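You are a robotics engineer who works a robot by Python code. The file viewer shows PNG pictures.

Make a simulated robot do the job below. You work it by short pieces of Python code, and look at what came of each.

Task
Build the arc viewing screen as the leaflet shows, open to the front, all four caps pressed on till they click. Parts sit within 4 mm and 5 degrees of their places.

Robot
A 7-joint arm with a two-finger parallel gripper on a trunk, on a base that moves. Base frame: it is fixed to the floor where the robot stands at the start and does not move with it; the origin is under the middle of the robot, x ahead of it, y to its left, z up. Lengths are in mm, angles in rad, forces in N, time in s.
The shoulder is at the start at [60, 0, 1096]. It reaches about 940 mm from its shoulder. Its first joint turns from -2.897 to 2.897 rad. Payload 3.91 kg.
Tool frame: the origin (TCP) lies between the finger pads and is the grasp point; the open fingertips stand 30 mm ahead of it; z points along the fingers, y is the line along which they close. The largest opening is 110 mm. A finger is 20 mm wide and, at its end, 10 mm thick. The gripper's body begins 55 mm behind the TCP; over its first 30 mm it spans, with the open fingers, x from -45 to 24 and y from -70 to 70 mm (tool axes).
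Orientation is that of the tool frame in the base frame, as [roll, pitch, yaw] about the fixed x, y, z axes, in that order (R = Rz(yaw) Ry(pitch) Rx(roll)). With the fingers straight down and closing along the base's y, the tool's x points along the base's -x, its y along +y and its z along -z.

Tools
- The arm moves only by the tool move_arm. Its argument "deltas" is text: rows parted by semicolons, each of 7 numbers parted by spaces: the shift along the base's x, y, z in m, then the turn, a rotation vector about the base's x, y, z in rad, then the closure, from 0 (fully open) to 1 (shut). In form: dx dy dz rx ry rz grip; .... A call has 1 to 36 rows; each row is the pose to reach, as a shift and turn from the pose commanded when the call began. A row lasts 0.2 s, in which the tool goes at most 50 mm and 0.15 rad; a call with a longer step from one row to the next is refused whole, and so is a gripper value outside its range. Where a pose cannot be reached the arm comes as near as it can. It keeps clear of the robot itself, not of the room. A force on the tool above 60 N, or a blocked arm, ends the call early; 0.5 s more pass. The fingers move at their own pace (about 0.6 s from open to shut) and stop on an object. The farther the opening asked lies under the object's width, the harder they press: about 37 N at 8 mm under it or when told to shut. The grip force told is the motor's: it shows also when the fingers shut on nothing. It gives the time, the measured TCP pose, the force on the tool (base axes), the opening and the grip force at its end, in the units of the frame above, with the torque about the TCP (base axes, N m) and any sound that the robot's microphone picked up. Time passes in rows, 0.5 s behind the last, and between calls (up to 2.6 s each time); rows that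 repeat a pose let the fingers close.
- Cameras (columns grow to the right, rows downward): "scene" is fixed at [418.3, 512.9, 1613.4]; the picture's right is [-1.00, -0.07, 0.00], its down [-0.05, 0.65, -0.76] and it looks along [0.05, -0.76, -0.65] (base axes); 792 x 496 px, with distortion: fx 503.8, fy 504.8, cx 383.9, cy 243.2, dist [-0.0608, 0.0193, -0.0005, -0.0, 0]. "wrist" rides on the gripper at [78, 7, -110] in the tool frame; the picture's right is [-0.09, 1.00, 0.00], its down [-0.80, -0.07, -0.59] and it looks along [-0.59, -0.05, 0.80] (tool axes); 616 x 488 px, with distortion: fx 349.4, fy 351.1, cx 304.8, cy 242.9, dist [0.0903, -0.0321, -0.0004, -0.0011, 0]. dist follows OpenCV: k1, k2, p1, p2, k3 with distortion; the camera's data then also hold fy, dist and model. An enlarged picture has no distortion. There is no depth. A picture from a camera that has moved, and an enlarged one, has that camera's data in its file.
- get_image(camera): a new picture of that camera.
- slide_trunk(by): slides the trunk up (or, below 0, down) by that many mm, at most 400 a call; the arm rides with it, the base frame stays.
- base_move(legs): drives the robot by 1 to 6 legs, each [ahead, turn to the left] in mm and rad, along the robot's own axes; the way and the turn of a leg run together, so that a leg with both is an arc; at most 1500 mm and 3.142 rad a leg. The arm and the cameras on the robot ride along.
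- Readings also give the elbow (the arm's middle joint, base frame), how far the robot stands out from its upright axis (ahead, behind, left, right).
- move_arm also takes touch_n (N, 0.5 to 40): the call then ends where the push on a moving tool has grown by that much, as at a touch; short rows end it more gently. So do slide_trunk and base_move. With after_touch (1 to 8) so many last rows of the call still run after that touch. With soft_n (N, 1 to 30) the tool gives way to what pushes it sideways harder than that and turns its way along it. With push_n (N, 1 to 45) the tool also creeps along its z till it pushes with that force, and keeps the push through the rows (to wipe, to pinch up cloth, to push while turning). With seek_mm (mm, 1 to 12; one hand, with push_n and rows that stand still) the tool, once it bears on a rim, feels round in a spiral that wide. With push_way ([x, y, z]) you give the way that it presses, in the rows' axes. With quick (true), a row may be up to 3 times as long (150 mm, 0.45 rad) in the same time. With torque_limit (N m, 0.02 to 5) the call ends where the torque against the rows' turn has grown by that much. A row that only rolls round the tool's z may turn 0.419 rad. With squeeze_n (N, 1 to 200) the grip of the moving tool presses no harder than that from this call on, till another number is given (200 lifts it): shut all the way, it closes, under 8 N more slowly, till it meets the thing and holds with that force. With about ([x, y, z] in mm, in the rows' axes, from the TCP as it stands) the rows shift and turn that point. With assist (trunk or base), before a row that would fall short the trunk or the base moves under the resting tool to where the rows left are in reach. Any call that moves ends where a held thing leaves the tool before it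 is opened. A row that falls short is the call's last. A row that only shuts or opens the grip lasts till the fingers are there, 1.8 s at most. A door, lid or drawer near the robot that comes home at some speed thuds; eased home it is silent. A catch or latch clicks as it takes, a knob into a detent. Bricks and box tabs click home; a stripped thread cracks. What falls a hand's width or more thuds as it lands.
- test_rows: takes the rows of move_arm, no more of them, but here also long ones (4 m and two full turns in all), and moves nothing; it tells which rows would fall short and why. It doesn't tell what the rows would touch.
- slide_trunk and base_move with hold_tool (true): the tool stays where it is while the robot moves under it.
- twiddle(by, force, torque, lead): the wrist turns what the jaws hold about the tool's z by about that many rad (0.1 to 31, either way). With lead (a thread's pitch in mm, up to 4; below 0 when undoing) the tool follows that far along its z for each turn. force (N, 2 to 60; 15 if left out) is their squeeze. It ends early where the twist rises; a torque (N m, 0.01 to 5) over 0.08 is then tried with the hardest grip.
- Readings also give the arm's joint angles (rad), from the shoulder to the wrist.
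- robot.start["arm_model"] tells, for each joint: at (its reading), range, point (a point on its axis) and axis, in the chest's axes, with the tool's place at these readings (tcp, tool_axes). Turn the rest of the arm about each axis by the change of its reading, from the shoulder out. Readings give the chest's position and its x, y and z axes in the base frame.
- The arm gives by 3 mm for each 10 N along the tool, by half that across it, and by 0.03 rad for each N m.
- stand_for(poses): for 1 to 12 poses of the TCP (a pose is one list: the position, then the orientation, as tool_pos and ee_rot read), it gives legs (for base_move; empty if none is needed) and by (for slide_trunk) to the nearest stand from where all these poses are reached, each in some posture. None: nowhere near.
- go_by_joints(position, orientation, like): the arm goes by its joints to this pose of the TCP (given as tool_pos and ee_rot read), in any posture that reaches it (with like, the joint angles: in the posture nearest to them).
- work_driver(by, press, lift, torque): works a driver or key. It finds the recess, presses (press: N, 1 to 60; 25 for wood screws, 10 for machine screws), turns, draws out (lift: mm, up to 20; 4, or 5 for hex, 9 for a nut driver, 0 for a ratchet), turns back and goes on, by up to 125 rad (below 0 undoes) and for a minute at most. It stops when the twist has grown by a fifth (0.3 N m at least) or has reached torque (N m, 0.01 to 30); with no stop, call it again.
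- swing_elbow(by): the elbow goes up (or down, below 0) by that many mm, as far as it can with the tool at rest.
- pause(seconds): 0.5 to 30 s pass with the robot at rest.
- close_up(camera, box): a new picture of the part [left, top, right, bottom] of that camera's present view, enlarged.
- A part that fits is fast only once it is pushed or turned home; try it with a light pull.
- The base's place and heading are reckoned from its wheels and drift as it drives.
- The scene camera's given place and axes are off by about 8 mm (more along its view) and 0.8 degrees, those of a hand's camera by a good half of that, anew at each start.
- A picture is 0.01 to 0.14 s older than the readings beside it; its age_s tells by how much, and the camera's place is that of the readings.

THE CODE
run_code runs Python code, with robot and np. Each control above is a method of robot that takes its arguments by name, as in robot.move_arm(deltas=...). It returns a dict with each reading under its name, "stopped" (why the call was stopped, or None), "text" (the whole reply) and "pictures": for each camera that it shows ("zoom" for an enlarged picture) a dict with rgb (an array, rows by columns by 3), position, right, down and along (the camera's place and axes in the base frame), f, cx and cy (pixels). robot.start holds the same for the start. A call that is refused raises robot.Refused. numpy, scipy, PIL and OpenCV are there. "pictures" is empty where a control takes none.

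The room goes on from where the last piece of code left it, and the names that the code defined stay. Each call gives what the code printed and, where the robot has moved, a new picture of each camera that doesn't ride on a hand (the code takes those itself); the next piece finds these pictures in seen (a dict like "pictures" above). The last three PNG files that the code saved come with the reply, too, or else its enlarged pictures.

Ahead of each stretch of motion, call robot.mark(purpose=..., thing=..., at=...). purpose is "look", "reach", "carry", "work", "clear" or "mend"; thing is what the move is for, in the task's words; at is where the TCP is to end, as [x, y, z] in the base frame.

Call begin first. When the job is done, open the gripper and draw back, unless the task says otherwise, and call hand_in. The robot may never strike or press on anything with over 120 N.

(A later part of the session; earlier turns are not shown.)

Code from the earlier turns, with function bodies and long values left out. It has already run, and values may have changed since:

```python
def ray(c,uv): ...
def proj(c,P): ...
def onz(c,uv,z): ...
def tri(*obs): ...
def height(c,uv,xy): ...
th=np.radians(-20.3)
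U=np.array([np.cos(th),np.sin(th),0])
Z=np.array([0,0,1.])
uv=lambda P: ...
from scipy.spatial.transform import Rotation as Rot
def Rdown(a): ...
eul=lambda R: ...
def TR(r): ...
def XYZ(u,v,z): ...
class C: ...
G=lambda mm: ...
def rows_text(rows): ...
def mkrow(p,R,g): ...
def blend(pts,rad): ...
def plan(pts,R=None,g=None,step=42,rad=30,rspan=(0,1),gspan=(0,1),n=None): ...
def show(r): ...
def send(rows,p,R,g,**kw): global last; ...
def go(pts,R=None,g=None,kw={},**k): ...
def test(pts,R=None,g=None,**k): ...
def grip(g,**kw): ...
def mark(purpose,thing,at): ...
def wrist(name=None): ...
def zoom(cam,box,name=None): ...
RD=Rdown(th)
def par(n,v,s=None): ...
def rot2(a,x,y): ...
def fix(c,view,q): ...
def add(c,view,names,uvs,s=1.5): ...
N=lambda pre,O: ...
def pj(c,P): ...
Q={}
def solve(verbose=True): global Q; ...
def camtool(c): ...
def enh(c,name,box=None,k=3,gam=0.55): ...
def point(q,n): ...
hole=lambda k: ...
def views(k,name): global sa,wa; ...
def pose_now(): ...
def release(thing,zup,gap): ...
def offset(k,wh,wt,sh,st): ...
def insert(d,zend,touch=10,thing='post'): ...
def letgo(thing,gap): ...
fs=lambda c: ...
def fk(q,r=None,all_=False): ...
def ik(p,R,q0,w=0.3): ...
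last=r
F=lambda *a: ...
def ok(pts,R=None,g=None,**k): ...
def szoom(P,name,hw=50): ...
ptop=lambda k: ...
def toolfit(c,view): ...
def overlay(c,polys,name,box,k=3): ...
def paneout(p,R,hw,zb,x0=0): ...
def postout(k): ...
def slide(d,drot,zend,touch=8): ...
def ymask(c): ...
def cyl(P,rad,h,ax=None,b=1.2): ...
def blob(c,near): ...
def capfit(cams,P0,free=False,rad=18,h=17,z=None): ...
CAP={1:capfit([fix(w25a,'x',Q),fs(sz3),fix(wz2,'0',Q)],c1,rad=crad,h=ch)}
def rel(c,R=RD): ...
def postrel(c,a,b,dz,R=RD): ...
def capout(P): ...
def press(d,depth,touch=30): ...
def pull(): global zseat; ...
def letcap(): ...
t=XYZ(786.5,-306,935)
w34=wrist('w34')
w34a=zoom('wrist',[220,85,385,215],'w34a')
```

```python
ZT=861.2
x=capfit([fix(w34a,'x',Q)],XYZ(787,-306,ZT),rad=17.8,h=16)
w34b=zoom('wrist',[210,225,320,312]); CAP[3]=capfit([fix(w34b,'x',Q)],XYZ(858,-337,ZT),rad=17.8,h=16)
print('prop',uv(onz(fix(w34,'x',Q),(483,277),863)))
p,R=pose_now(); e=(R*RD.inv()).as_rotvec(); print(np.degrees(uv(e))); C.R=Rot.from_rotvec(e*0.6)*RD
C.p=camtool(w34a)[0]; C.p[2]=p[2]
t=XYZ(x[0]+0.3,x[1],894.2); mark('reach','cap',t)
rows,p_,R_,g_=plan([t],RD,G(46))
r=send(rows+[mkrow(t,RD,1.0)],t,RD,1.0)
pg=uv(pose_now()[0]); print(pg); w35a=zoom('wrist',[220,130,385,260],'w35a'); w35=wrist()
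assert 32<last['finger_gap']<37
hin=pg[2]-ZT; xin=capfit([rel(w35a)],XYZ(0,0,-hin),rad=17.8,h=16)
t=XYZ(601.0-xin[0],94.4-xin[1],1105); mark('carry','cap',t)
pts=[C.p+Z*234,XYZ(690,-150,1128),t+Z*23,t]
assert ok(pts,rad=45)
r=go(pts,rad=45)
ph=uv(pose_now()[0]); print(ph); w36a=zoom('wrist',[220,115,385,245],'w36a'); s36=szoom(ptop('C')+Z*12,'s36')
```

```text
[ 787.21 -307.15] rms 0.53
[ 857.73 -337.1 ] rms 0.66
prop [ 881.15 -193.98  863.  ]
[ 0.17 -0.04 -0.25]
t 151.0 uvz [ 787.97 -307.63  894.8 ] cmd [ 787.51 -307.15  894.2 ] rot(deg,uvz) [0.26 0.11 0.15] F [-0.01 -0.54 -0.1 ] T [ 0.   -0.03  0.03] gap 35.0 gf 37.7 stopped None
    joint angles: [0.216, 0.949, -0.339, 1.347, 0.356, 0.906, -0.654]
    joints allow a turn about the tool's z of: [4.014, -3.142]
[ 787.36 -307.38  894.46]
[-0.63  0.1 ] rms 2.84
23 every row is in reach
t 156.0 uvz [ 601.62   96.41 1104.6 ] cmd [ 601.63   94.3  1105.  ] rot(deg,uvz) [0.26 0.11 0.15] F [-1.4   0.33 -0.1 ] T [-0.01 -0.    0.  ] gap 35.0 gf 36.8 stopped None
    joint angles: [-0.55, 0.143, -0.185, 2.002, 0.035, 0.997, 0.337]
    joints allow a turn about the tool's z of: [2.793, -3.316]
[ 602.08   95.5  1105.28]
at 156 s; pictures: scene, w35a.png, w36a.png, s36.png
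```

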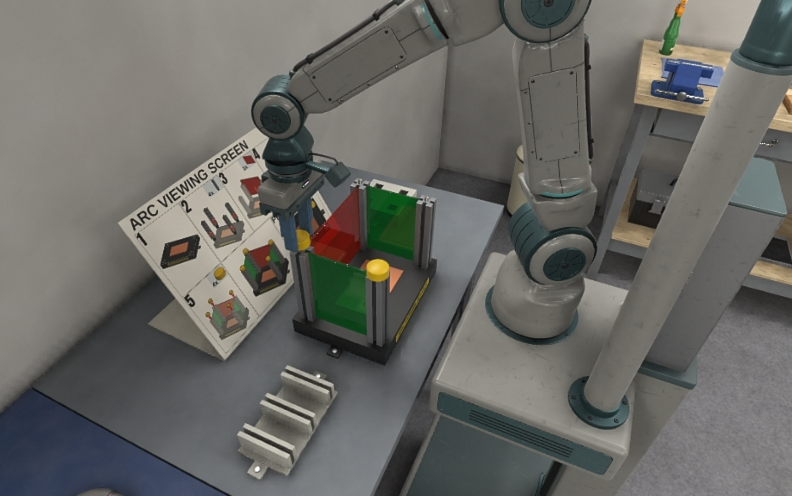

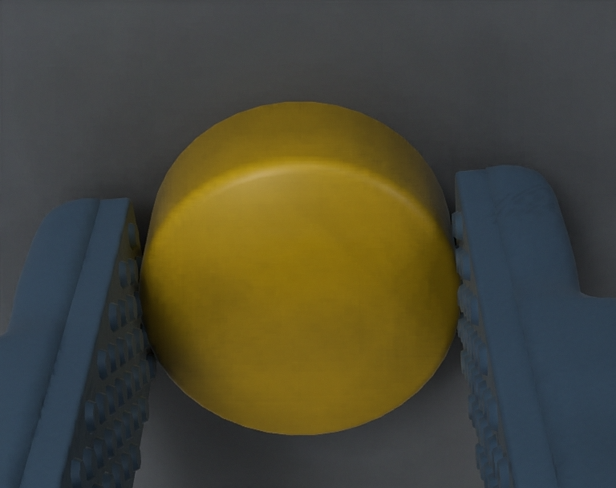

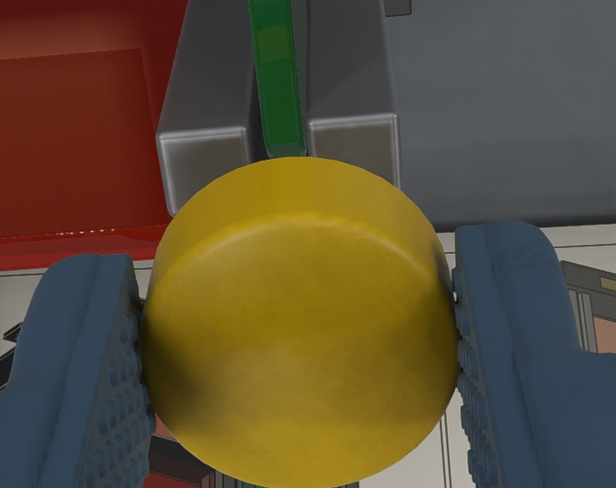

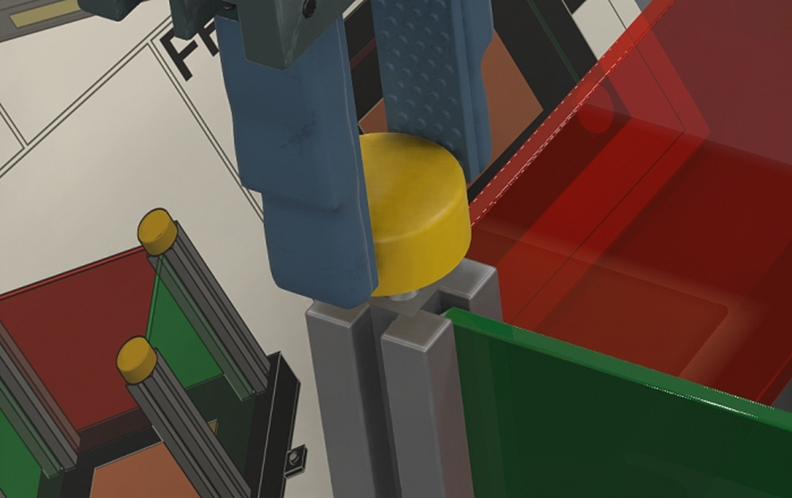

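```python
pr=postrel(w36a,(156,133),(398,113),1057.3-ph[2]); d=pr[:2]-xin+[0.1,0.1]; print(pr,d)
assert np.abs(d).max()<3
r=press(d,ph[2]-(1057.3+hin)+7)
s37=szoom(ptop('C')+Z*12,'s37')
if 'snap' in r['text'] and not r['stopped']:
    r=pull(); w38a=zoom('wrist',[220,130,385,260],'w38a')
```

```text
edge [-16.37 -16.15 -47.98] [-16.3   13.33 -47.98] 29.47508376877273
[ -1.63  -1.41 -47.98] [-0.9  -1.42]
t 158.2 uvz [ 600.67   93.5  1090.7 ] cmd [ 600.73   92.88 1083.28] rot(deg,uvz) [ 0.38 -0.11  0.1 ] F [-0.8  -0.72 18.  ] T [0.01 0.05 0.01] gap 35.0 gf 37.3 stopped None
    joint angles: [-0.545, 0.157, -0.183, 2.032, 0.04, 0.951, 0.33]
    joints allow a turn about the tool's z of: [2.793, -3.316]
    heard: snap
t 158.8 uvz [ 601.92   93.   1091.2 ] cmd [ 600.73   92.88 1090.68] rot(deg,uvz) [0.15 0.11 0.04] F [-0.38 -0.14  0.6 ] T [-0.05 -0.01  0.  ] gap 35.0 gf 36.9 stopped None
    joint angles: [-0.545, 0.157, -0.183, 2.028, 0.04, 0.958, 0.33]
    joints allow a turn about the tool's z of: [2.793, -3.316]
at 159 s; pictures: scene, s37.png, w38a.png
```

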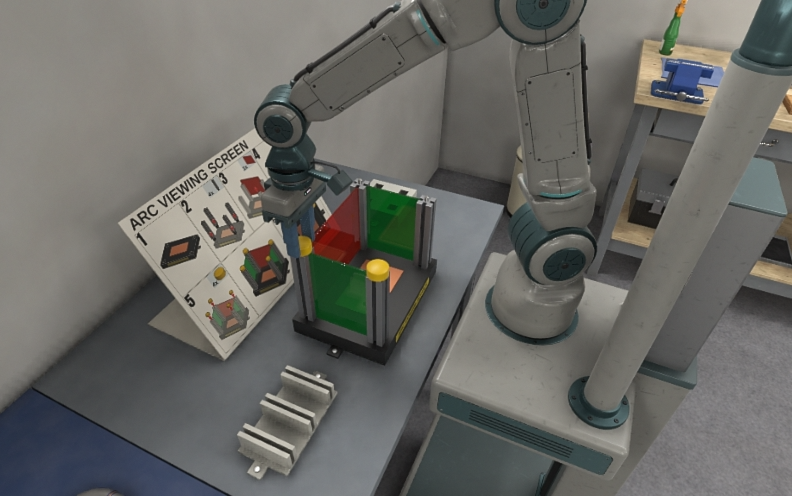

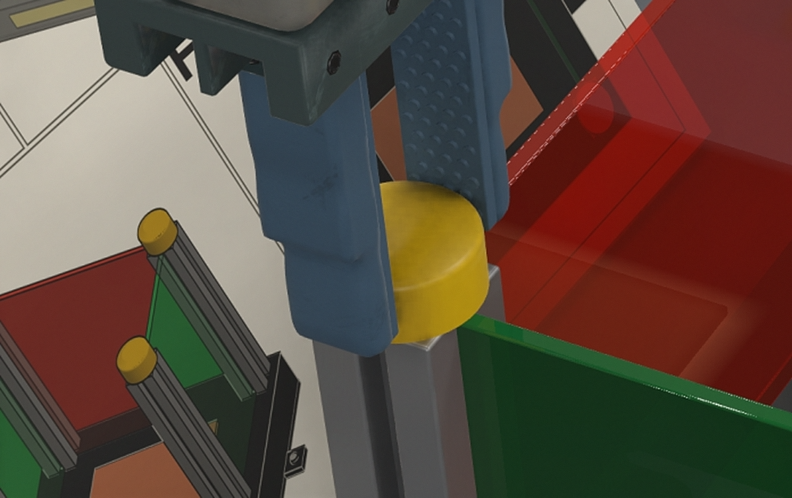

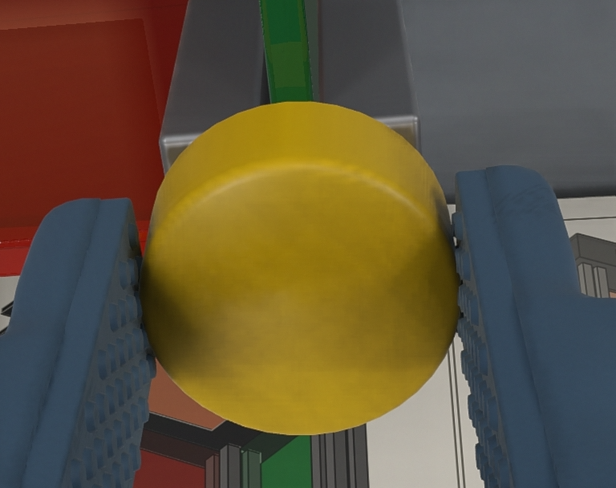

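```python
zseat=C.p[2]; t=C.p+Z*1.6
r=send([mkrow(t,C.R,C.g)],t,C.R,C.g); w39a=zoom('wrist',[220,130,385,260],'w39a')
def segd(P,a,b):
    t=np.clip((P-a)@(b-a)/((b-a)@(b-a)),0,1); return np.linalg.norm(P-a-np.outer(t,b-a),axis=1).min()
edge=np.array([XYZ(690+146*s,-186-4.5*s,862+267*s) for s in np.linspace(0,1,60)]+[XYZ(836,-190+k,1129) for k in range(0,400,5)])
tops=np.array([ptop(k)+Z*16 for k in 'AB'])
def boxd(P,p,R,lo,hi):
    L=R.inv().apply(P-p); return np.linalg.norm(np.maximum(0,np.maximum(np.array(lo)-L,L-np.array(hi))),axis=1).min()
def clear(p,R,q0):
    q,e=ik(p,R,np.array(q0)); _,_,J=fk(q,all_=True)
    print(uv(p),'q',q,round(e,2),'leaf: fore',round(segd(edge,J[4],J[5])),'hand',round(boxd(edge,p,R,[-45,-62,-130],[24,62,-55])),'cam',round(boxd(edge,p,R,[24,-15,-150],[105,30,-90])),'| posts: upper',round(segd(tops,J[1],J[3])),'fore',round(segd(tops,J[3],J[5])))
    return q
qq=[0.216,0.949,-0.339,1.347,0.356,0.906,-0.654]
for z in(1128,1050,980,894): clear(XYZ(857.7,-337.1,z),RD,qq)
LEAN=np.radians(15)
RL=Rot.from_rotvec(U*LEAN)*Rdown(th+np.pi/2); axL=RL.apply([0,0,1]); print(uv(axL),uv(RL.apply([1,0,0])))
g4=XYZ(884.5,-252.9,ZT+10.3)-axL*24.1
for s in(240,160,80,0): clear(g4-axL*s,RL,qq[:6]+[-2.2])
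```

```text
t 159.1 uvz [ 601.98   93.13 1091.3 ] cmd [ 600.73   92.88 1092.28] rot(deg,uvz) [0.26 0.11 0.15] F [ 0.34 -0.62 -1.5 ] T [0.01 0.   0.01] gap 35.0 gf 37.2 stopped None
    joint angles: [-0.545, 0.157, -0.182, 2.028, 0.04, 0.958, 0.332]
    joints allow a turn about the tool's z of: [2.793, -3.316]
[ 857.7 -337.1 1128. ] q [ 0.36  1.11 -0.36  0.3   0.33  1.75 -0.48] 0.01 leaf: fore 221 hand 100 cam 147 | posts: upper 114 fore 182
[ 857.7 -337.1 1050. ] q [ 0.29  1.03 -0.37  0.7   0.32  1.45 -0.54] 0.0 leaf: fore 178 hand 85 cam 117 | posts: upper 128 fore 198
[ 857.7 -337.1  980. ] q [ 0.28  1.07 -0.36  0.82  0.33  1.29 -0.56] 0.0 leaf: fore 139 hand 85 cam 117 | posts: upper 119 fore 177
[ 857.7 -337.1  894. ] q [ 0.28  1.17 -0.34  0.87  0.35  1.15 -0.57] 0.0 leaf: fore 111 hand 99 cam 118 | posts: upper 97 fore 139
[-0.    0.26 -0.97] [ 0.   -0.97 -0.26]
[ 884.5  -321.25 1126.6 ] q [ 0.41  1.17 -0.37  0.21  0.6   1.84 -2.  ] 29.35 leaf: fore 218 hand 119 cam 195 | posts: upper 103 fore 171
[ 884.5  -300.55 1049.33] q [ 0.4   1.27 -0.22  0.21  0.45  1.77 -1.98] 5.73 leaf: fore 165 hand 81 cam 158 | posts: upper 80 fore 135
[ 884.5  -279.84  972.05] q [ 0.33  1.19 -0.23  0.59  0.45  1.5  -2.07] 0.0 leaf: fore 122 hand 69 cam 147 | posts: upper 92 fore 144
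[ 884.5  -259.14  894.78] q [ 0.29  1.24 -0.21  0.73  0.46  1.32 -2.1 ] 0.0 leaf: fore 87 hand 69 cam 145 | posts: upper 82 fore 120
at 159 s; pictures: scene, w39a.png
```

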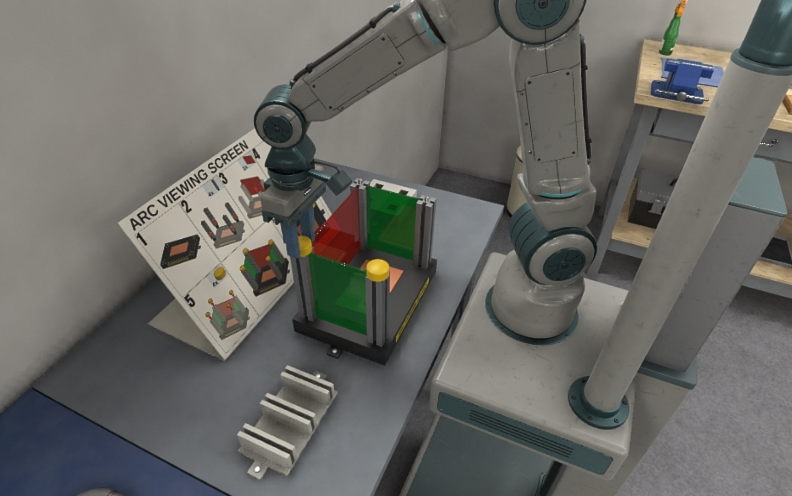

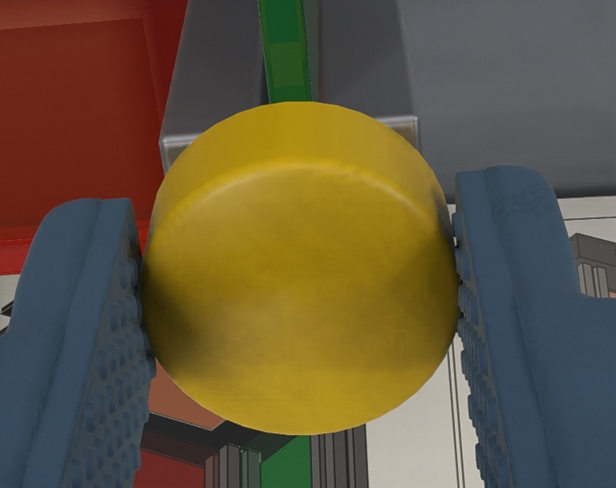

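```python
letcap()
mark('clear','cap',C.p+Z*55)
r=robot.slide_trunk(by=55); last=r; show(r); print(r['trunk travel left (down, up)'])
p,R=pose_now(); C.p=p; e=(R*RD.inv()).as_rotvec(); print(np.degrees(uv(e))); C.R=Rot.from_rotvec(e*0.7)*RD
t=XYZ(857.7,-337.1,935)
pts=[XYZ(740,-280,1135),XYZ(857.7,-337.1,1000),t]
assert ok(pts[:2]+[t-Z*42],RD,rad=60)
mark('reach','cap',t-Z*41)
r=go(pts,RD,rad=60)
print(uv(pose_now()[0]),r['trunk travel left (down, up)']); w40=wrist('w40'); w40a=zoom('wrist',[220,85,385,215],'w40a'); w40b=zoom('wrist',[390,130,540,250],'w40b')
clear(XYZ(857.7,-337.1,894),RD,last['joint angles'])
```

```text
t 159.8 uvz [ 601.65   94.61 1091.7 ] cmd [ 600.73   92.88 1090.38] rot(deg,uvz) [0.26 0.   0.16] F [-1.16 -0.32 -0.4 ] T [ 0.04 -0.03 -0.01] gap 52.0 gf 0.1 stopped None
    joint angles: [-0.545, 0.155, -0.182, 2.032, 0.038, 0.956, 0.332]
    joints allow a turn about the tool's z of: [2.793, -3.316]
t 161.1 uvz [ 601.27   93.62 1144.4 ] cmd [ 601.32   93.91 1091.22] rot(deg,uvz) [0.26 0.11 0.15] F [1.12 0.73 0.3 ] T [-0.    0.01  0.01] gap 52.0 gf 0.0 stopped None
    joint angles: [-0.586, 0.159, -0.229, 2.03, 0.047, 0.958, 0.323]
[-597.0, 13.0]
[0.18 0.06 0.1 ]
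24 every row is in reach
t 165.8 uvz [ 857.48 -338.75  935.3 ] cmd [ 857.7 -337.1  935. ] rot(deg,uvz) [-0.09 -0.    0.1 ] F [ 0.9  -0.41 -0.2 ] T [-0.03 -0.03 -0.03] gap 52.0 gf 0.1 stopped None
    joint angles: [0.288, 1.185, -0.311, 0.873, 0.319, 1.122, -0.562]
    joints allow a turn about the tool's z of: [3.84, -2.793]
[ 857.35 -337.85  935.85] [-597.0, 13.0]
[ 857.7 -337.1  894. ] q [ 0.29  1.25 -0.3   0.85  0.33  1.07 -0.56] 0.0 leaf: fore 114 hand 99 cam 118 | posts: upper 130 fore 160
at 166 s; pictures: scene, w40.png, w40a.png, w40b.png
```

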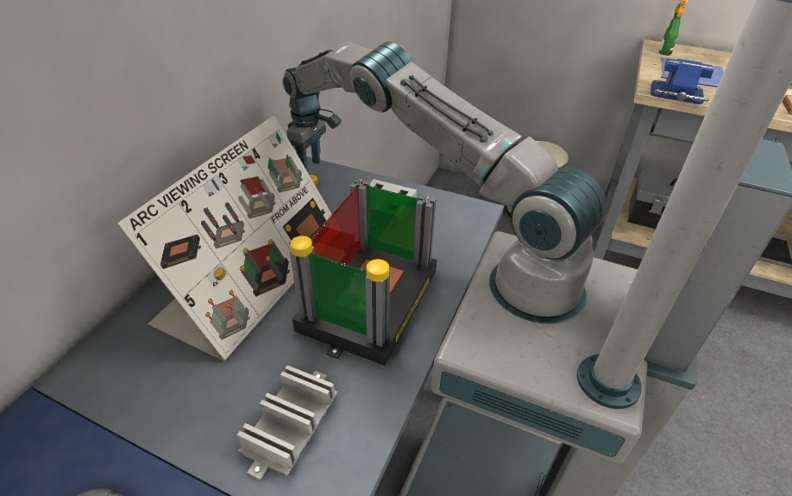

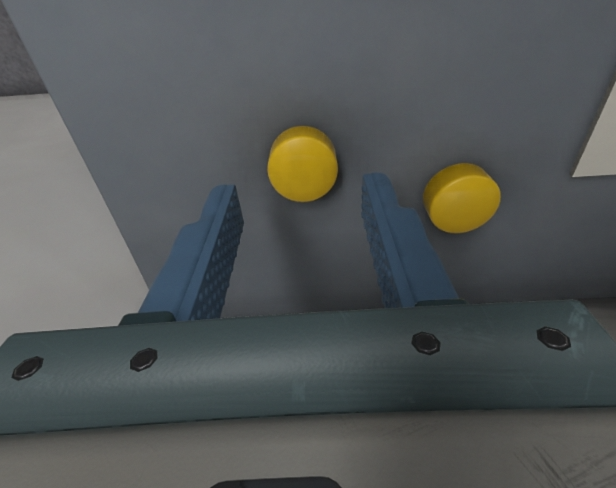

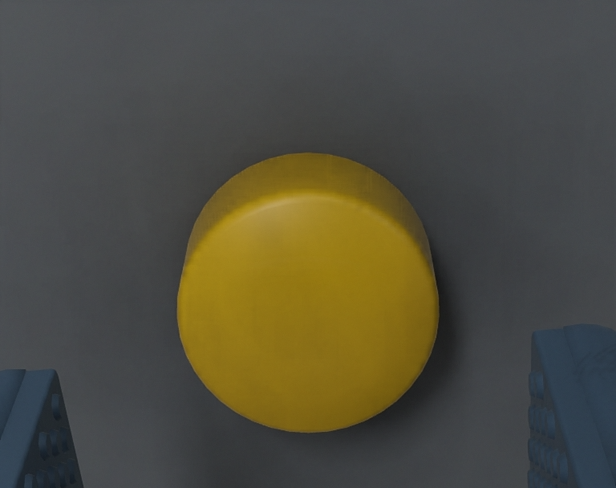

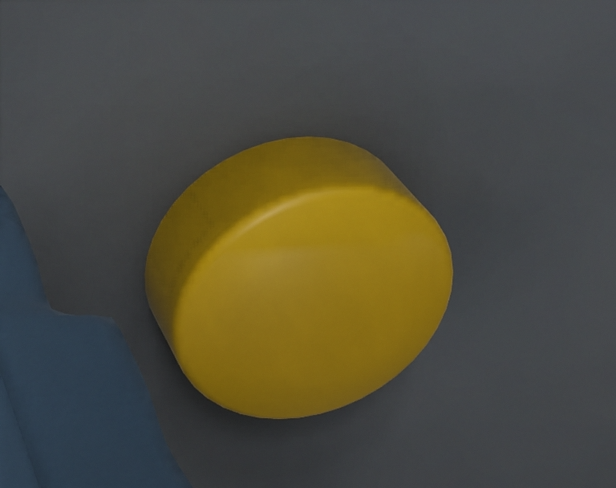

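```python
x=capfit([fix(w40a,'x',Q)],XYZ(858,-337,ZT),rad=17.8,h=16)
CAP[4]=capfit([fix(w40b,'x',Q)],XYZ(884,-253,ZT),rad=17.8,h=16)
print('table back',uv(onz(fix(w40,'x',Q),(560,296),ZT)))
p,R=pose_now(); C.p=camtool(w40a)[0]; C.p[2]=p[2]
t=XYZ(x[0],x[1],894.3); mark('reach','cap',t)
rows,p_,R_,g_=plan([t],RD,G(46))
r=send(rows+[mkrow(t,RD,1.0)],t,RD,1.0)
pg=uv(pose_now()[0]); print(pg); w41a=zoom('wrist',[220,130,385,260],'w41a')
assert 32<last['finger_gap']<37
hin=pg[2]-ZT; xin=capfit([rel(w41a)],XYZ(0,0,-hin),rad=17.8,h=16)
t=XYZ(601.0-xin[0],-125.8-xin[1],1105); mark('carry','cap',t)
pts=[C.p+Z*70,XYZ(720,-270,1126),t+Z*21,t]
assert ok(pts,rad=50)
r=go(pts,rad=50)
ph=uv(pose_now()[0]); print(ph); w42a=zoom('wrist',[220,115,385,245],'w42a'); s42=szoom(ptop('A')+Z*12,'s42')
```

```text
[ 858.11 -336.47] rms 0.68
[ 885.98 -251.62] rms 0.61
table back [ 975.09 -167.43  861.2 ]
t 167.6 uvz [ 858.87 -338.45  896.3 ] cmd [ 858.11 -336.47  894.3 ] rot(deg,uvz) [0.03 0.11 0.1 ] F [-0.59 -1.28 -0.6 ] T [-0.05  0.   -0.02] gap 34.8 gf 36.4 stopped None
    joint angles: [0.295, 1.255, -0.298, 0.848, 0.323, 1.075, -0.56]
    joints allow a turn about the tool's z of: [3.84, -2.793]
[ 858.63 -337.7   895.46]
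[0.42 0.14] rms 2.49
17 every row is in reach
t 171.3 uvz [ 602.14 -126.66 1104.4 ] cmd [ 600.58 -125.94 1105.  ] rot(deg,uvz) [0.03 0.11 0.1 ] F [0.31 0.33 0.8 ] T [-0.03  0.01  0.01] gap 34.8 gf 36.9 stopped None
    joint angles: [-0.162, 0.183, -0.38, 2.149, 0.091, 0.826, -0.284]
    joints allow a turn about the tool's z of: [4.363, -2.793]
[ 602.08 -126.14 1104.31]
at 171 s; pictures: scene, w41a.png, w42a.png, s42.png
```

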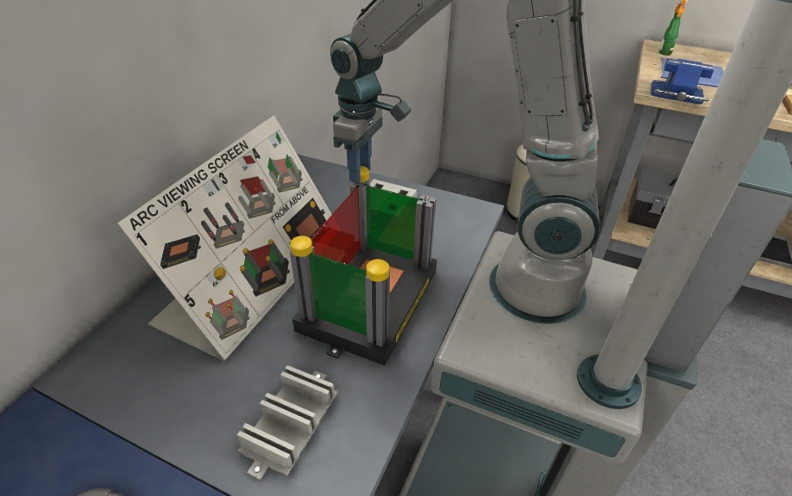

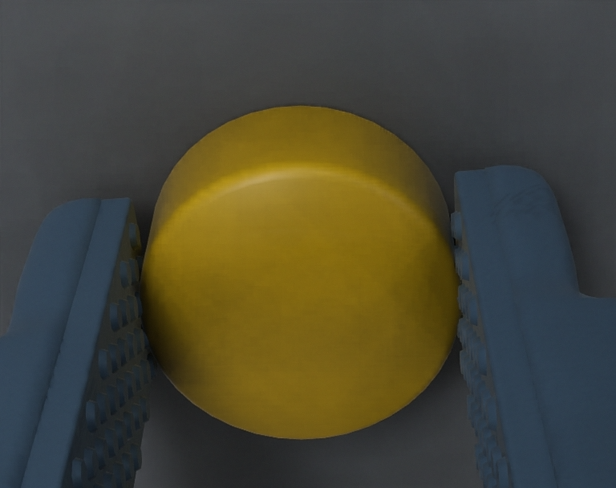

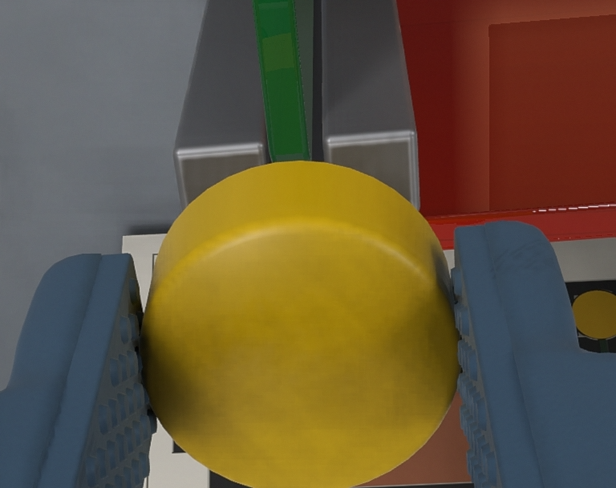

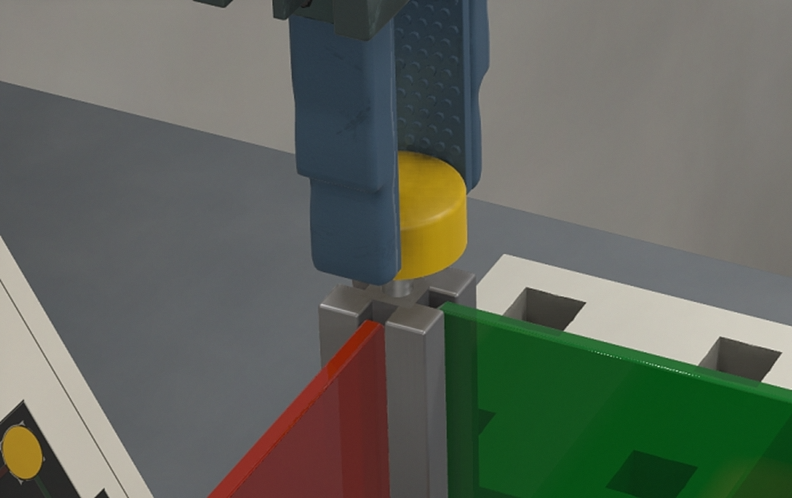

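```python
pr=postrel(w42a,(174,151),(417,131),1057.3-ph[2]); d=pr[:2]-xin+[0.1,0.1]; print(pr,d,hin)
cp=ptop('A')-XYZ(*pr)+XYZ(xin[0],xin[1],-hin)
overlay(fs(s42),capout(cp)+postout('A'),'oc',[280,120,520,360],3)
```

```text
edge [-14.29 -14.17 -47.01] [-14.23  15.47 -47.01] 29.64240872296709
[  0.44   0.65 -47.01] [0.12 0.61] 34.26311324764811
at 171 s; pictures: oc.png
```

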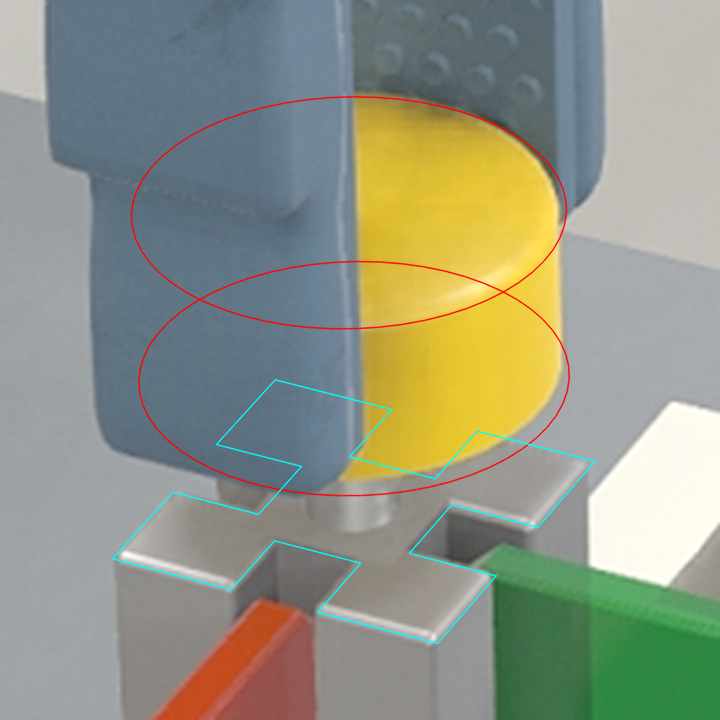

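```python
def pull(extra=3.0):
    global zseat
    zseat=C.p[2]+0.33*last['wrist_force'][2]; t=C.p.copy(); t[2]=zseat+extra; mark('work','cap',t)
    m=C.p.copy(); m[2]=zseat
    return send([mkrow(m,C.R,C.g),mkrow(t,C.R,C.g)],t,C.R,C.g)
r=press((-0.25,0.6),ph[2]-(1057.3+33.7)+7.5)
s43=szoom(ptop('A')+Z*12,'s43')
if 'snap' in r['text'] and not r['stopped']:
    r=pull(2.4); w44a=zoom('wrist',[220,130,385,260],'w44a')
```

```text
t 173.5 uvz [ 601.09 -125.56 1091.1 ] cmd [ 600.33 -125.34 1084.19] rot(deg,uvz) [-0.03 -0.17  0.1 ] F [ 0.34  1.09 17.1 ] T [0.05 0.07 0.03] gap 34.8 gf 37.2 stopped None
    joint angles: [-0.154, 0.206, -0.375, 2.166, 0.108, 0.782, -0.3]
    joints allow a turn about the tool's z of: [4.363, -2.793]
    heard: snap
t 174.4 uvz [ 600.92 -125.94 1092.1 ] cmd [ 600.33 -125.34 1092.23] rot(deg,uvz) [-0.03  0.11  0.16] F [-0.39  1.35 -1.  ] T [-0.01 -0.    0.  ] gap 34.8 gf 36.9 stopped None
    joint angles: [-0.155, 0.202, -0.374, 2.164, 0.103, 0.792, -0.295]
    joints allow a turn about the tool's z of: [4.363, -2.793]
at 174 s; pictures: scene, s43.png, w44a.png
```

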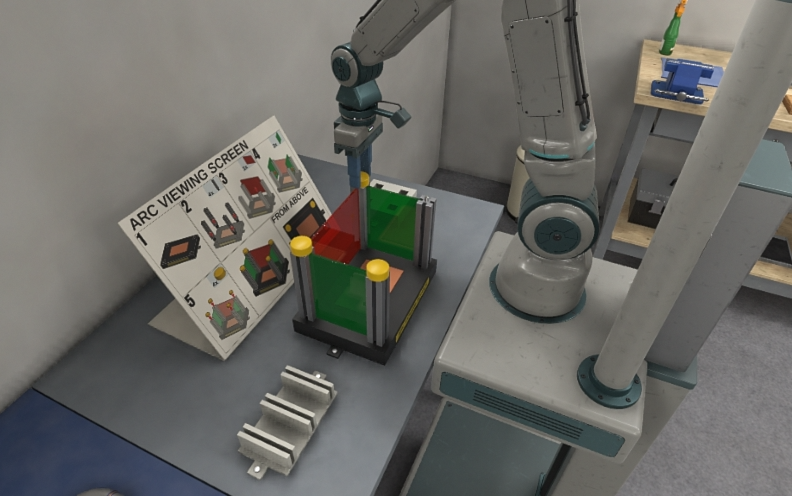

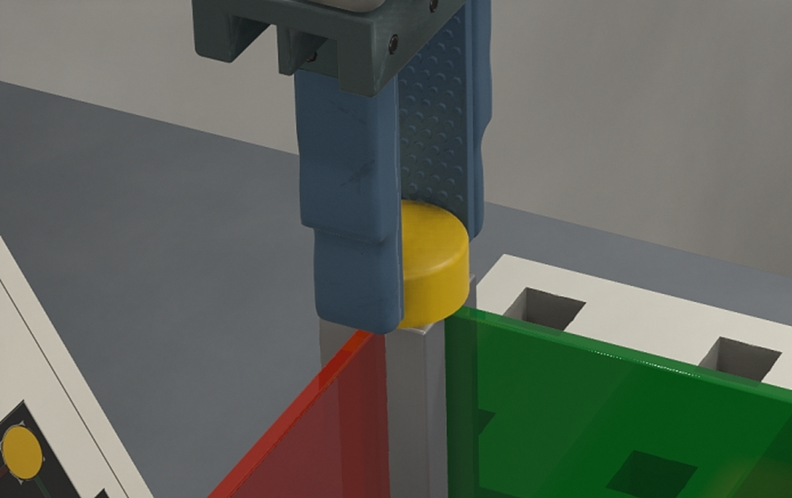

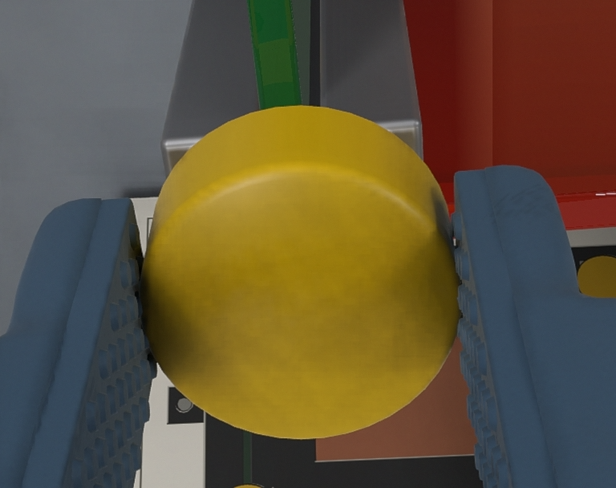

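```python
g4=XYZ(885.6,-252.0,ZT+10.3)-axL*24.1
pts4=[C.p+Z*36,XYZ(730,-290,1122),g4-axL*120,g4-axL*42]
rows,_,_,_=plan(pts4[:-1]+[g4],RL,rspan=(0.08,0.75),rad=50)
q=np.array(last['joint angles'])
for rw in rows[::2]+[rows[-1]]:
    q=clear(C.p+np.array(rw[:3])*1000,Rot.from_rotvec(rw[3:6])*C.R,q)
print(ok(pts4[:-1]+[g4],RL,rspan=(0.08,0.75),rad=50))
tB=ptop('B')+Z*10.3-axL*24.1
rr=[mkrow(p,RL,C.g) for p in pts4[1:]+[g4,g4-axL*100,XYZ(700,-300,1100),tB+Z*34,tB-Z*8]]
print(robot.test_rows(deltas=rows_text(rr))['text'])
```

```text
[ 600.33 -125.34 1094.23] q [-0.16  0.2  -0.38  2.16  0.1   0.8  -0.29] 0.0 leaf: fore 291 hand 177 cam 259 | posts: upper 259 fore 226
[ 602.28 -127.81 1109.75] q [-0.16  0.17 -0.38  2.14  0.09  0.85 -0.29] 0.0 leaf: fore 299 hand 183 cam 264 | posts: upper 259 fore 241
[ 618.63 -148.57 1125.54] q [-0.11  0.2  -0.39  2.05  0.1   0.9  -0.38] 0.0 leaf: fore 297 hand 175 cam 254 | posts: upper 259 fore 259
[ 648.29 -186.24 1125.93] q [ 0.02  0.28 -0.35  1.94  0.17  0.93 -0.72] 0.0 leaf: fore 280 hand 146 cam 226 | posts: upper 259 fore 269
[ 685.11 -232.99 1124.16] q [ 0.18  0.4  -0.28  1.76  0.24  1.   -1.1 ] 0.0 leaf: fore 263 hand 123 cam 202 | posts: upper 254 fore 293
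[ 725.74 -275.99 1117.7 ] q [ 0.32  0.54 -0.2   1.54  0.28  1.1  -1.42] 0.0 leaf: fore 253 hand 112 cam 189 | posts: upper 245 fore 315
[ 775.54 -289.79 1089.42] q [ 0.39  0.71 -0.12  1.32  0.28  1.17 -1.66] 0.0 leaf: fore 223 hand 85 cam 162 | posts: upper 227 fore 303
[ 824.37 -289.57 1054.49] q [ 0.41  0.9  -0.04  1.07  0.26  1.25 -1.86] 0.0 leaf: fore 192 hand 66 cam 142 | posts: upper 200 fore 272
[ 869.5  -287.58 1015.52] q [ 0.41  1.13  0.    0.72  0.24  1.4  -2.05] 0.0 leaf: fore 163 hand 69 cam 145 | posts: upper 157 fore 216
[ 885.52 -276.87  964.37] q [ 0.39  1.25  0.01  0.63  0.24  1.37 -2.03] 0.0 leaf: fore 126 hand 69 cam 146 | posts: upper 132 fore 175
[ 885.6  -266.52  925.71] q [ 0.38  1.28  0.01  0.68  0.24  1.29 -2.04] 0.0 leaf: fore 106 hand 69 cam 145 | posts: upper 124 fore 160
[ 885.6  -260.31  902.51] q [ 0.37  1.31  0.01  0.69  0.24  1.25 -2.04] 0.0 leaf: fore 97 hand 69 cam 145 | posts: upper 117 fore 149
[ 885.6  -258.24  894.78] q [ 0.37  1.32  0.01  0.69  0.25  1.24 -2.04] 0.0 leaf: fore 94 hand 69 cam 145 | posts: upper 115 fore 145
[ 885.6  -258.24  894.78] q [ 0.37  1.32  0.01  0.69  0.25  1.24 -2.04] 0.0 leaf: fore 94 hand 69 cam 145 | posts: upper 115 fore 145
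25 every row is in reach
True
every row is in reach
at 174 s; pictures: scene
```

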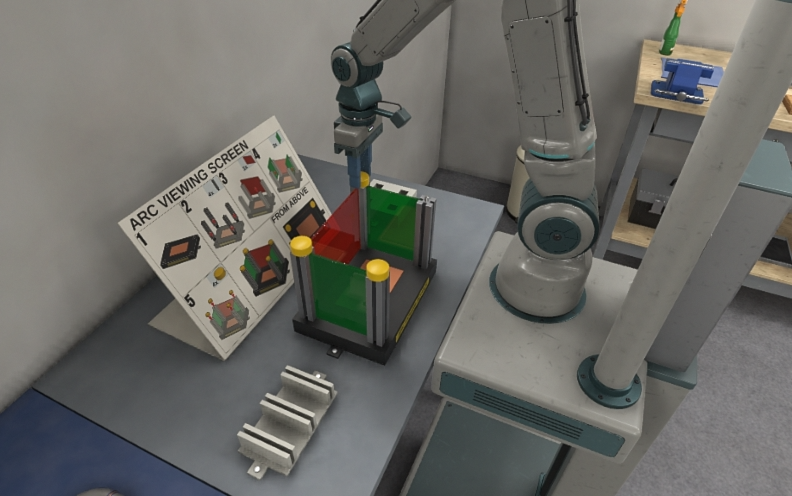

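```python
letcap()
pts4=[C.p+Z*38,XYZ(730,-290,1122),g4-axL*120,g4-axL*42]
mark('reach','cap',g4)
r=go(pts4,RL,rspan=(0.08,0.8),rad=50)
p,R=pose_now(); e=(R*RL.inv()).as_rotvec(); print(uv(p),np.degrees(uv(e)))
w45=wrist('w45'); w45a=zoom('wrist',[220,85,385,215],'w45a')
clear(g4,RL,last['joint angles'])
x=capfit([fix(w45a,'x',Q)],XYZ(885.6,-252,ZT),rad=17.8,h=16)
```

```text
t 175.1 uvz [ 600.66 -126.68 1090.7 ] cmd [ 600.33 -125.34 1089.53] rot(deg,uvz) [-0.03 -0.    0.16] F [-0.06  0.73  0.3 ] T [-0.01 -0.03  0.02] gap 51.6 gf 0.1 stopped None
    joint angles: [-0.155, 0.204, -0.374, 2.168, 0.105, 0.785, -0.298]
    joints allow a turn about the tool's z of: [4.363, -2.793]
t 180.1 uvz [ 885.76 -268.47  934.7 ] cmd [ 885.6  -269.11  935.35] rot(deg,uvz) [ 11.83 -12.09  89.29] F [-0.08 -0.35 -0.1 ] T [ 0.   -0.03  0.03] gap 51.6 gf 0.1 stopped None
    joint angles: [0.377, 1.269, 0.0, 0.686, 0.257, 1.293, -2.04]
    joints allow a turn about the tool's z of: [5.236, -1.047]
[ 886.6  -268.05  934.8 ] [ 0.22 -0.24 -0.14]
[ 885.6  -258.24  894.78] q [ 0.36  1.32  0.    0.69  0.26  1.24 -2.04] 0.0 leaf: fore 94 hand 69 cam 145 | posts: upper 115 fore 145
[ 889.45 -252.53] rms 0.57
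at 180 s; pictures: scene, w45.png, w45a.png
```

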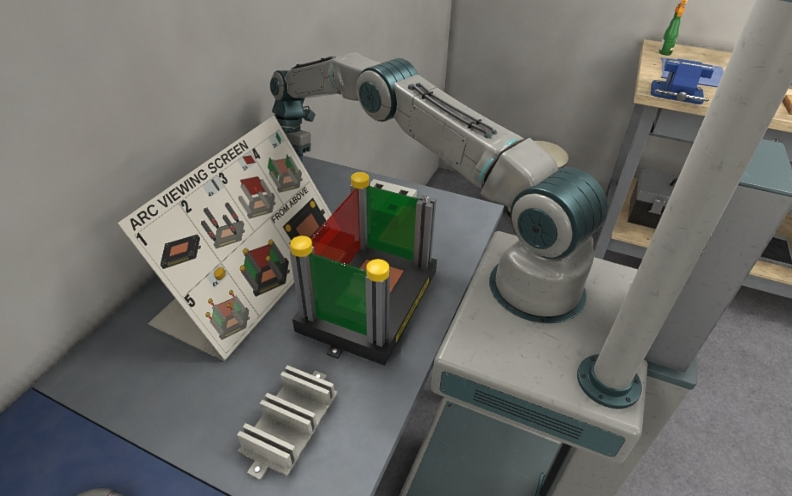

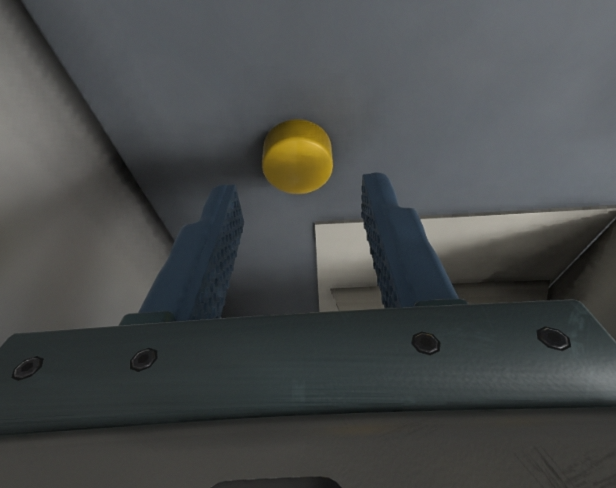

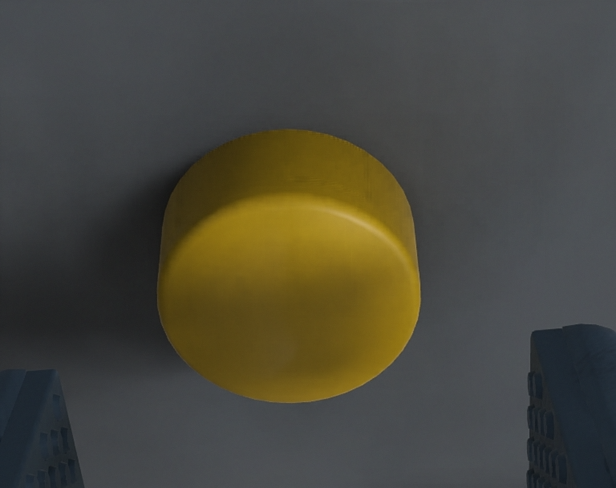

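```python
pc=camtool(w45a)[0]; print(uv(pc)); C.p=pc.copy(); C.p[2]=p[2]; C.R=Rot.from_rotvec(e*0.7)*RL
t=XYZ(x[0]-0.3,x[1],ZT+10.5)-axL*24.1; mark('reach','cap',t)
rows,p_,R_,g_=plan([t],RL,G(46))
r=send(rows+[mkrow(t,RL,1.0)],t,RL,1.0)
pg,Rg=pose_now(); pg=uv(pg); print(pg,np.degrees(uv((Rg*RL.inv()).as_rotvec()))); w46a=zoom('wrist',[220,130,385,260],'w46a')
hin=pg[2]-ZT; xin=capfit([rel(w46a,RL)],XYZ(0,6.2,-hin),rad=17.8,h=16)
```

```text
[ 887.45 -267.63  934.9 ]
t 181.6 uvz [ 888.41 -258.64  894.7 ] cmd [ 889.15 -258.77  894.98] rot(deg,uvz) [ 11.98 -11.59  89.36] F [ 0.11 -0.6  -0.1 ] T [-0.01  0.01  0.02] gap 34.6 gf 37.2 stopped None
    joint angles: [0.363, 1.339, 0.002, 0.654, 0.251, 1.258, -2.032]
    joints allow a turn about the tool's z of: [5.236, -1.047]
[ 888.55 -258.3   894.55] [-0.02  0.27 -0.05]
[-0.2   5.49] rms 3.45
at 182 s; pictures: scene, w46a.png
```

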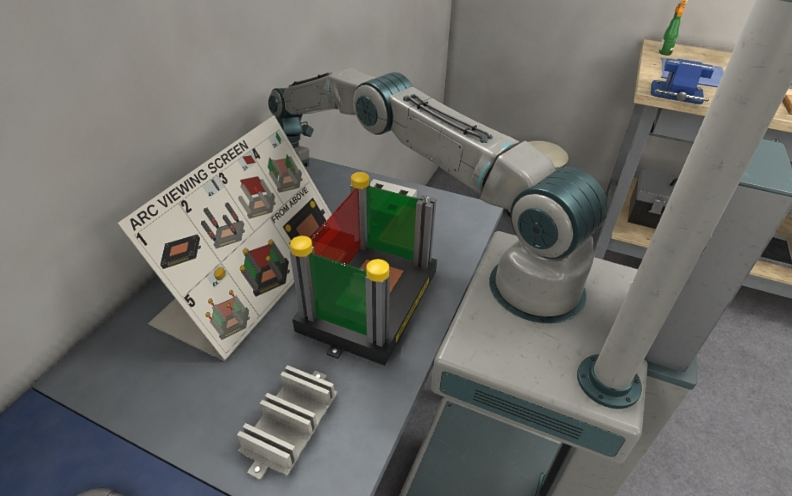

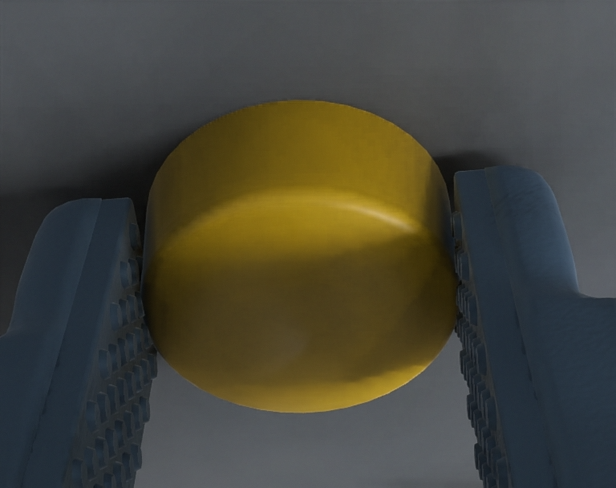

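```python
t=XYZ(460.9-xin[0],-125.5-xin[1],1106); mark('carry','cap',t)
pts=[C.p-axL*115,XYZ(720,-295,1120),t+Z*20,t]
assert ok(pts[:-1]+[t-Z*24],rad=50)
r=go(pts,rad=50)
ph,Rh=pose_now(); ph=uv(ph); print(ph,np.degrees(uv((Rh*RL.inv()).as_rotvec()))); w47a=zoom('wrist',[220,100,395,245],'w47a'); s47=szoom(ptop('B')+Z*12,'s47')
xin=capfit([rel(w47a,RL)],XYZ(0,6.2,-hin),rad=17.8,h=16)
```

```text
22 every row is in reach
t 186.3 uvz [ 459.35 -132.36 1107.  ] cmd [ 461.1  -130.99 1106.  ] rot(deg,uvz) [ 11.98 -11.59  89.36] F [-0.67  0.07 -0.4 ] T [-0.03  0.01  0.02] gap 34.6 gf 37.0 stopped None
    joint angles: [0.494, -0.094, -0.012, 2.48, 0.284, 0.911, -2.276]
    joints allow a turn about the tool's z of: [5.236, -0.698]
[ 459.24 -131.18 1106.69] [ 0.01  0.27 -0.08]
[-0.14  5.47] rms 2.2
at 186 s; pictures: scene, w47a.png, s47.png
```

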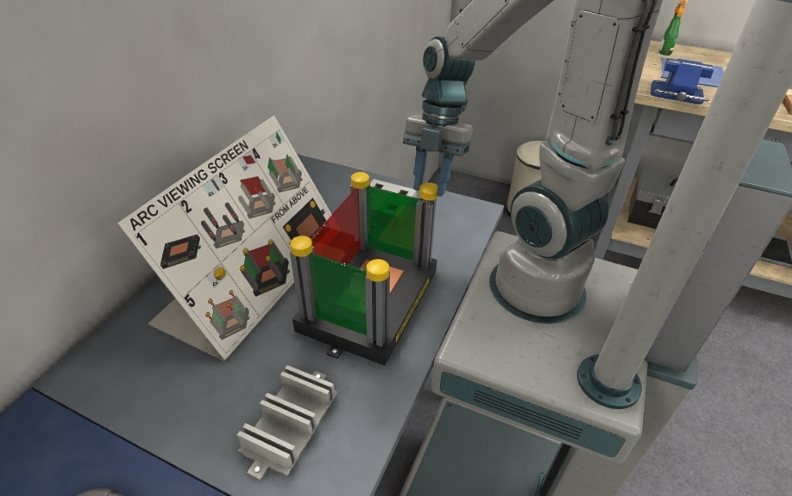

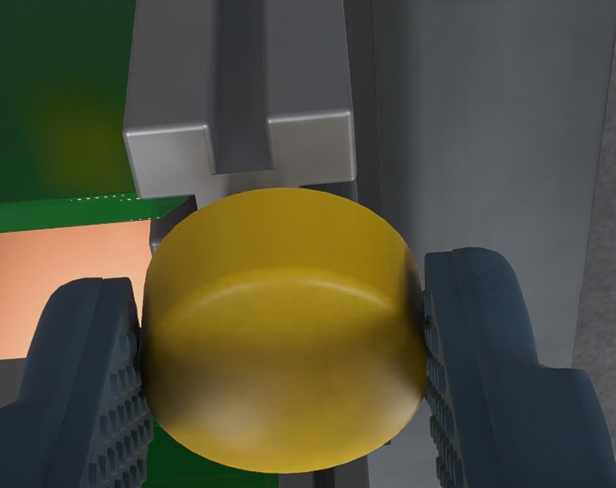

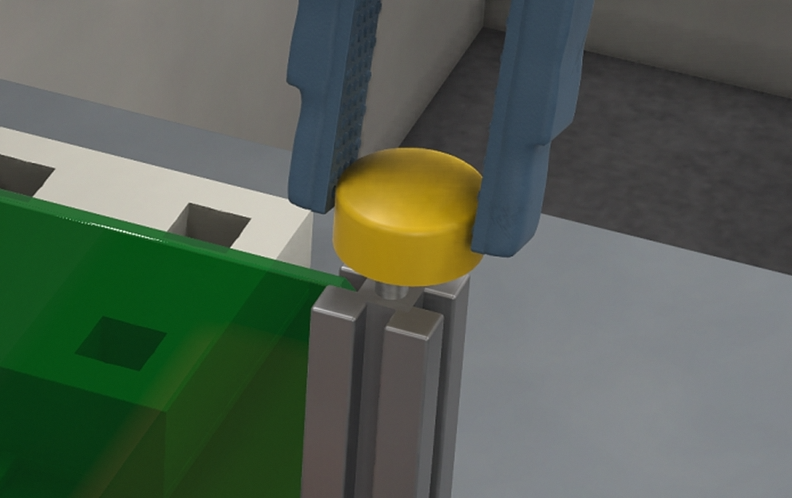

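```python
cw=rel(w47a,RL)
for dz in(-51,-50,-49,-48):
    A_,B_=uv(onz(cw,(122,130),dz)),uv(onz(cw,(354,111),dz)); pr=(A_+B_)/2+[0,14.7,0]
    xs=capfit([fs(s47)],ptop('B')+Z*(-dz-hin+0.3),rad=17.8,h=15.7)
    print(dz,round(np.linalg.norm(A_-B_),2),'wrist',pr[:2]-xin,'scene',Q['pB'][:2]-xs)
dz=-49.4; pr=(uv(onz(cw,(122,130),dz))+uv(onz(cw,(354,111),dz)))/2+[0,14.7,0]
overlay(fs(s47),capout(ptop('B')-XYZ(*pr)+XYZ(xin[0],xin[1],-hin))+postout('B'),'oc',[280,120,520,360],3)
```

```text
[ 456.16 -120.94] rms 1.87
-51 30.14 wrist [4.14 0.08] scene [ 4.79 -4.33]
[ 456.62 -122.32] rms 1.84
-50 29.92 wrist [ 4.04 -0.61] scene [ 4.34 -2.96]
[ 457.07 -123.69] rms 1.83
-49 29.69 wrist [ 3.95 -1.31] scene [ 3.88 -1.59]
[ 457.53 -125.06] rms 1.84
-48 29.46 wrist [ 3.85 -2.  ] scene [ 3.42 -0.21]
at 186 s; pictures: oc.png
```

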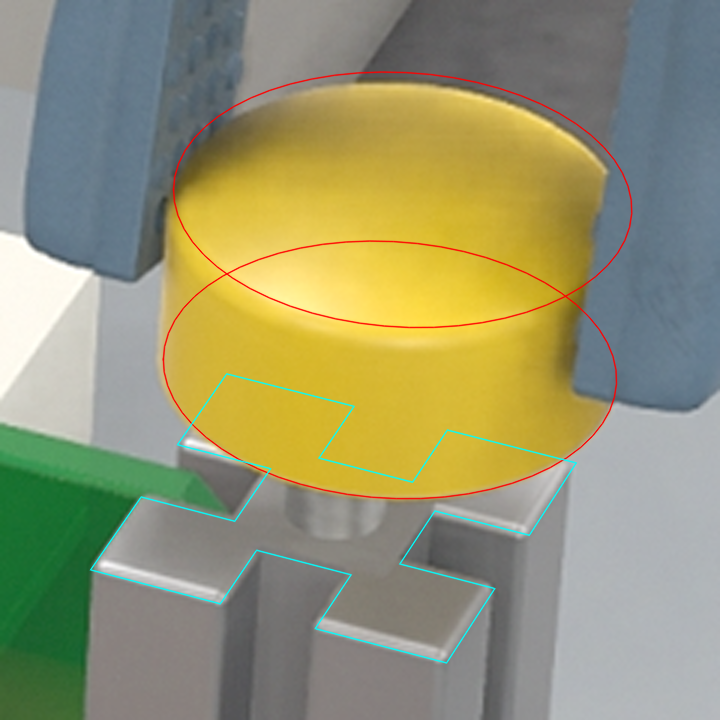

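```python
r=press((3.9,-1.4),48.85-hin+7.2)
s48=szoom(ptop('B')+Z*12,'s48'); w48a=zoom('wrist',[220,130,385,260],'w48a')
if 'snap' in r['text'] and not r['stopped']:
    r=pull(2.4); w49a=zoom('wrist',[220,130,385,260],'w49a')
```

```text
t 188.9 uvz [ 462.55 -134.37 1090.4 ] cmd [ 465.   -132.39 1083.3 ] rot(deg,uvz) [ 12.07 -11.68  89.36] F [-1.29 -0.26 22.2 ] T [ 0.14  0.09 -0.01] gap 34.6 gf 37.5 stopped None
    joint angles: [0.489, -0.042, -0.014, 2.489, 0.302, 0.853, -2.299]
    joints allow a turn about the tool's z of: [5.236, -0.698]
    heard: snap
t 189.5 uvz [ 463.21 -133.27 1091.9 ] cmd [ 465.   -132.39 1093.02] rot(deg,uvz) [ 12.01 -11.46  89.33] F [ 0.15  0.16 -2.7 ] T [-0.01  0.03  0.02] gap 34.6 gf 37.5 stopped None
    joint angles: [0.487, -0.049, -0.012, 2.487, 0.297, 0.86, -2.29]
    joints allow a turn about the tool's z of: [5.236, -0.698]
at 190 s; pictures: scene, s48.png, w48a.png, w49a.png
```

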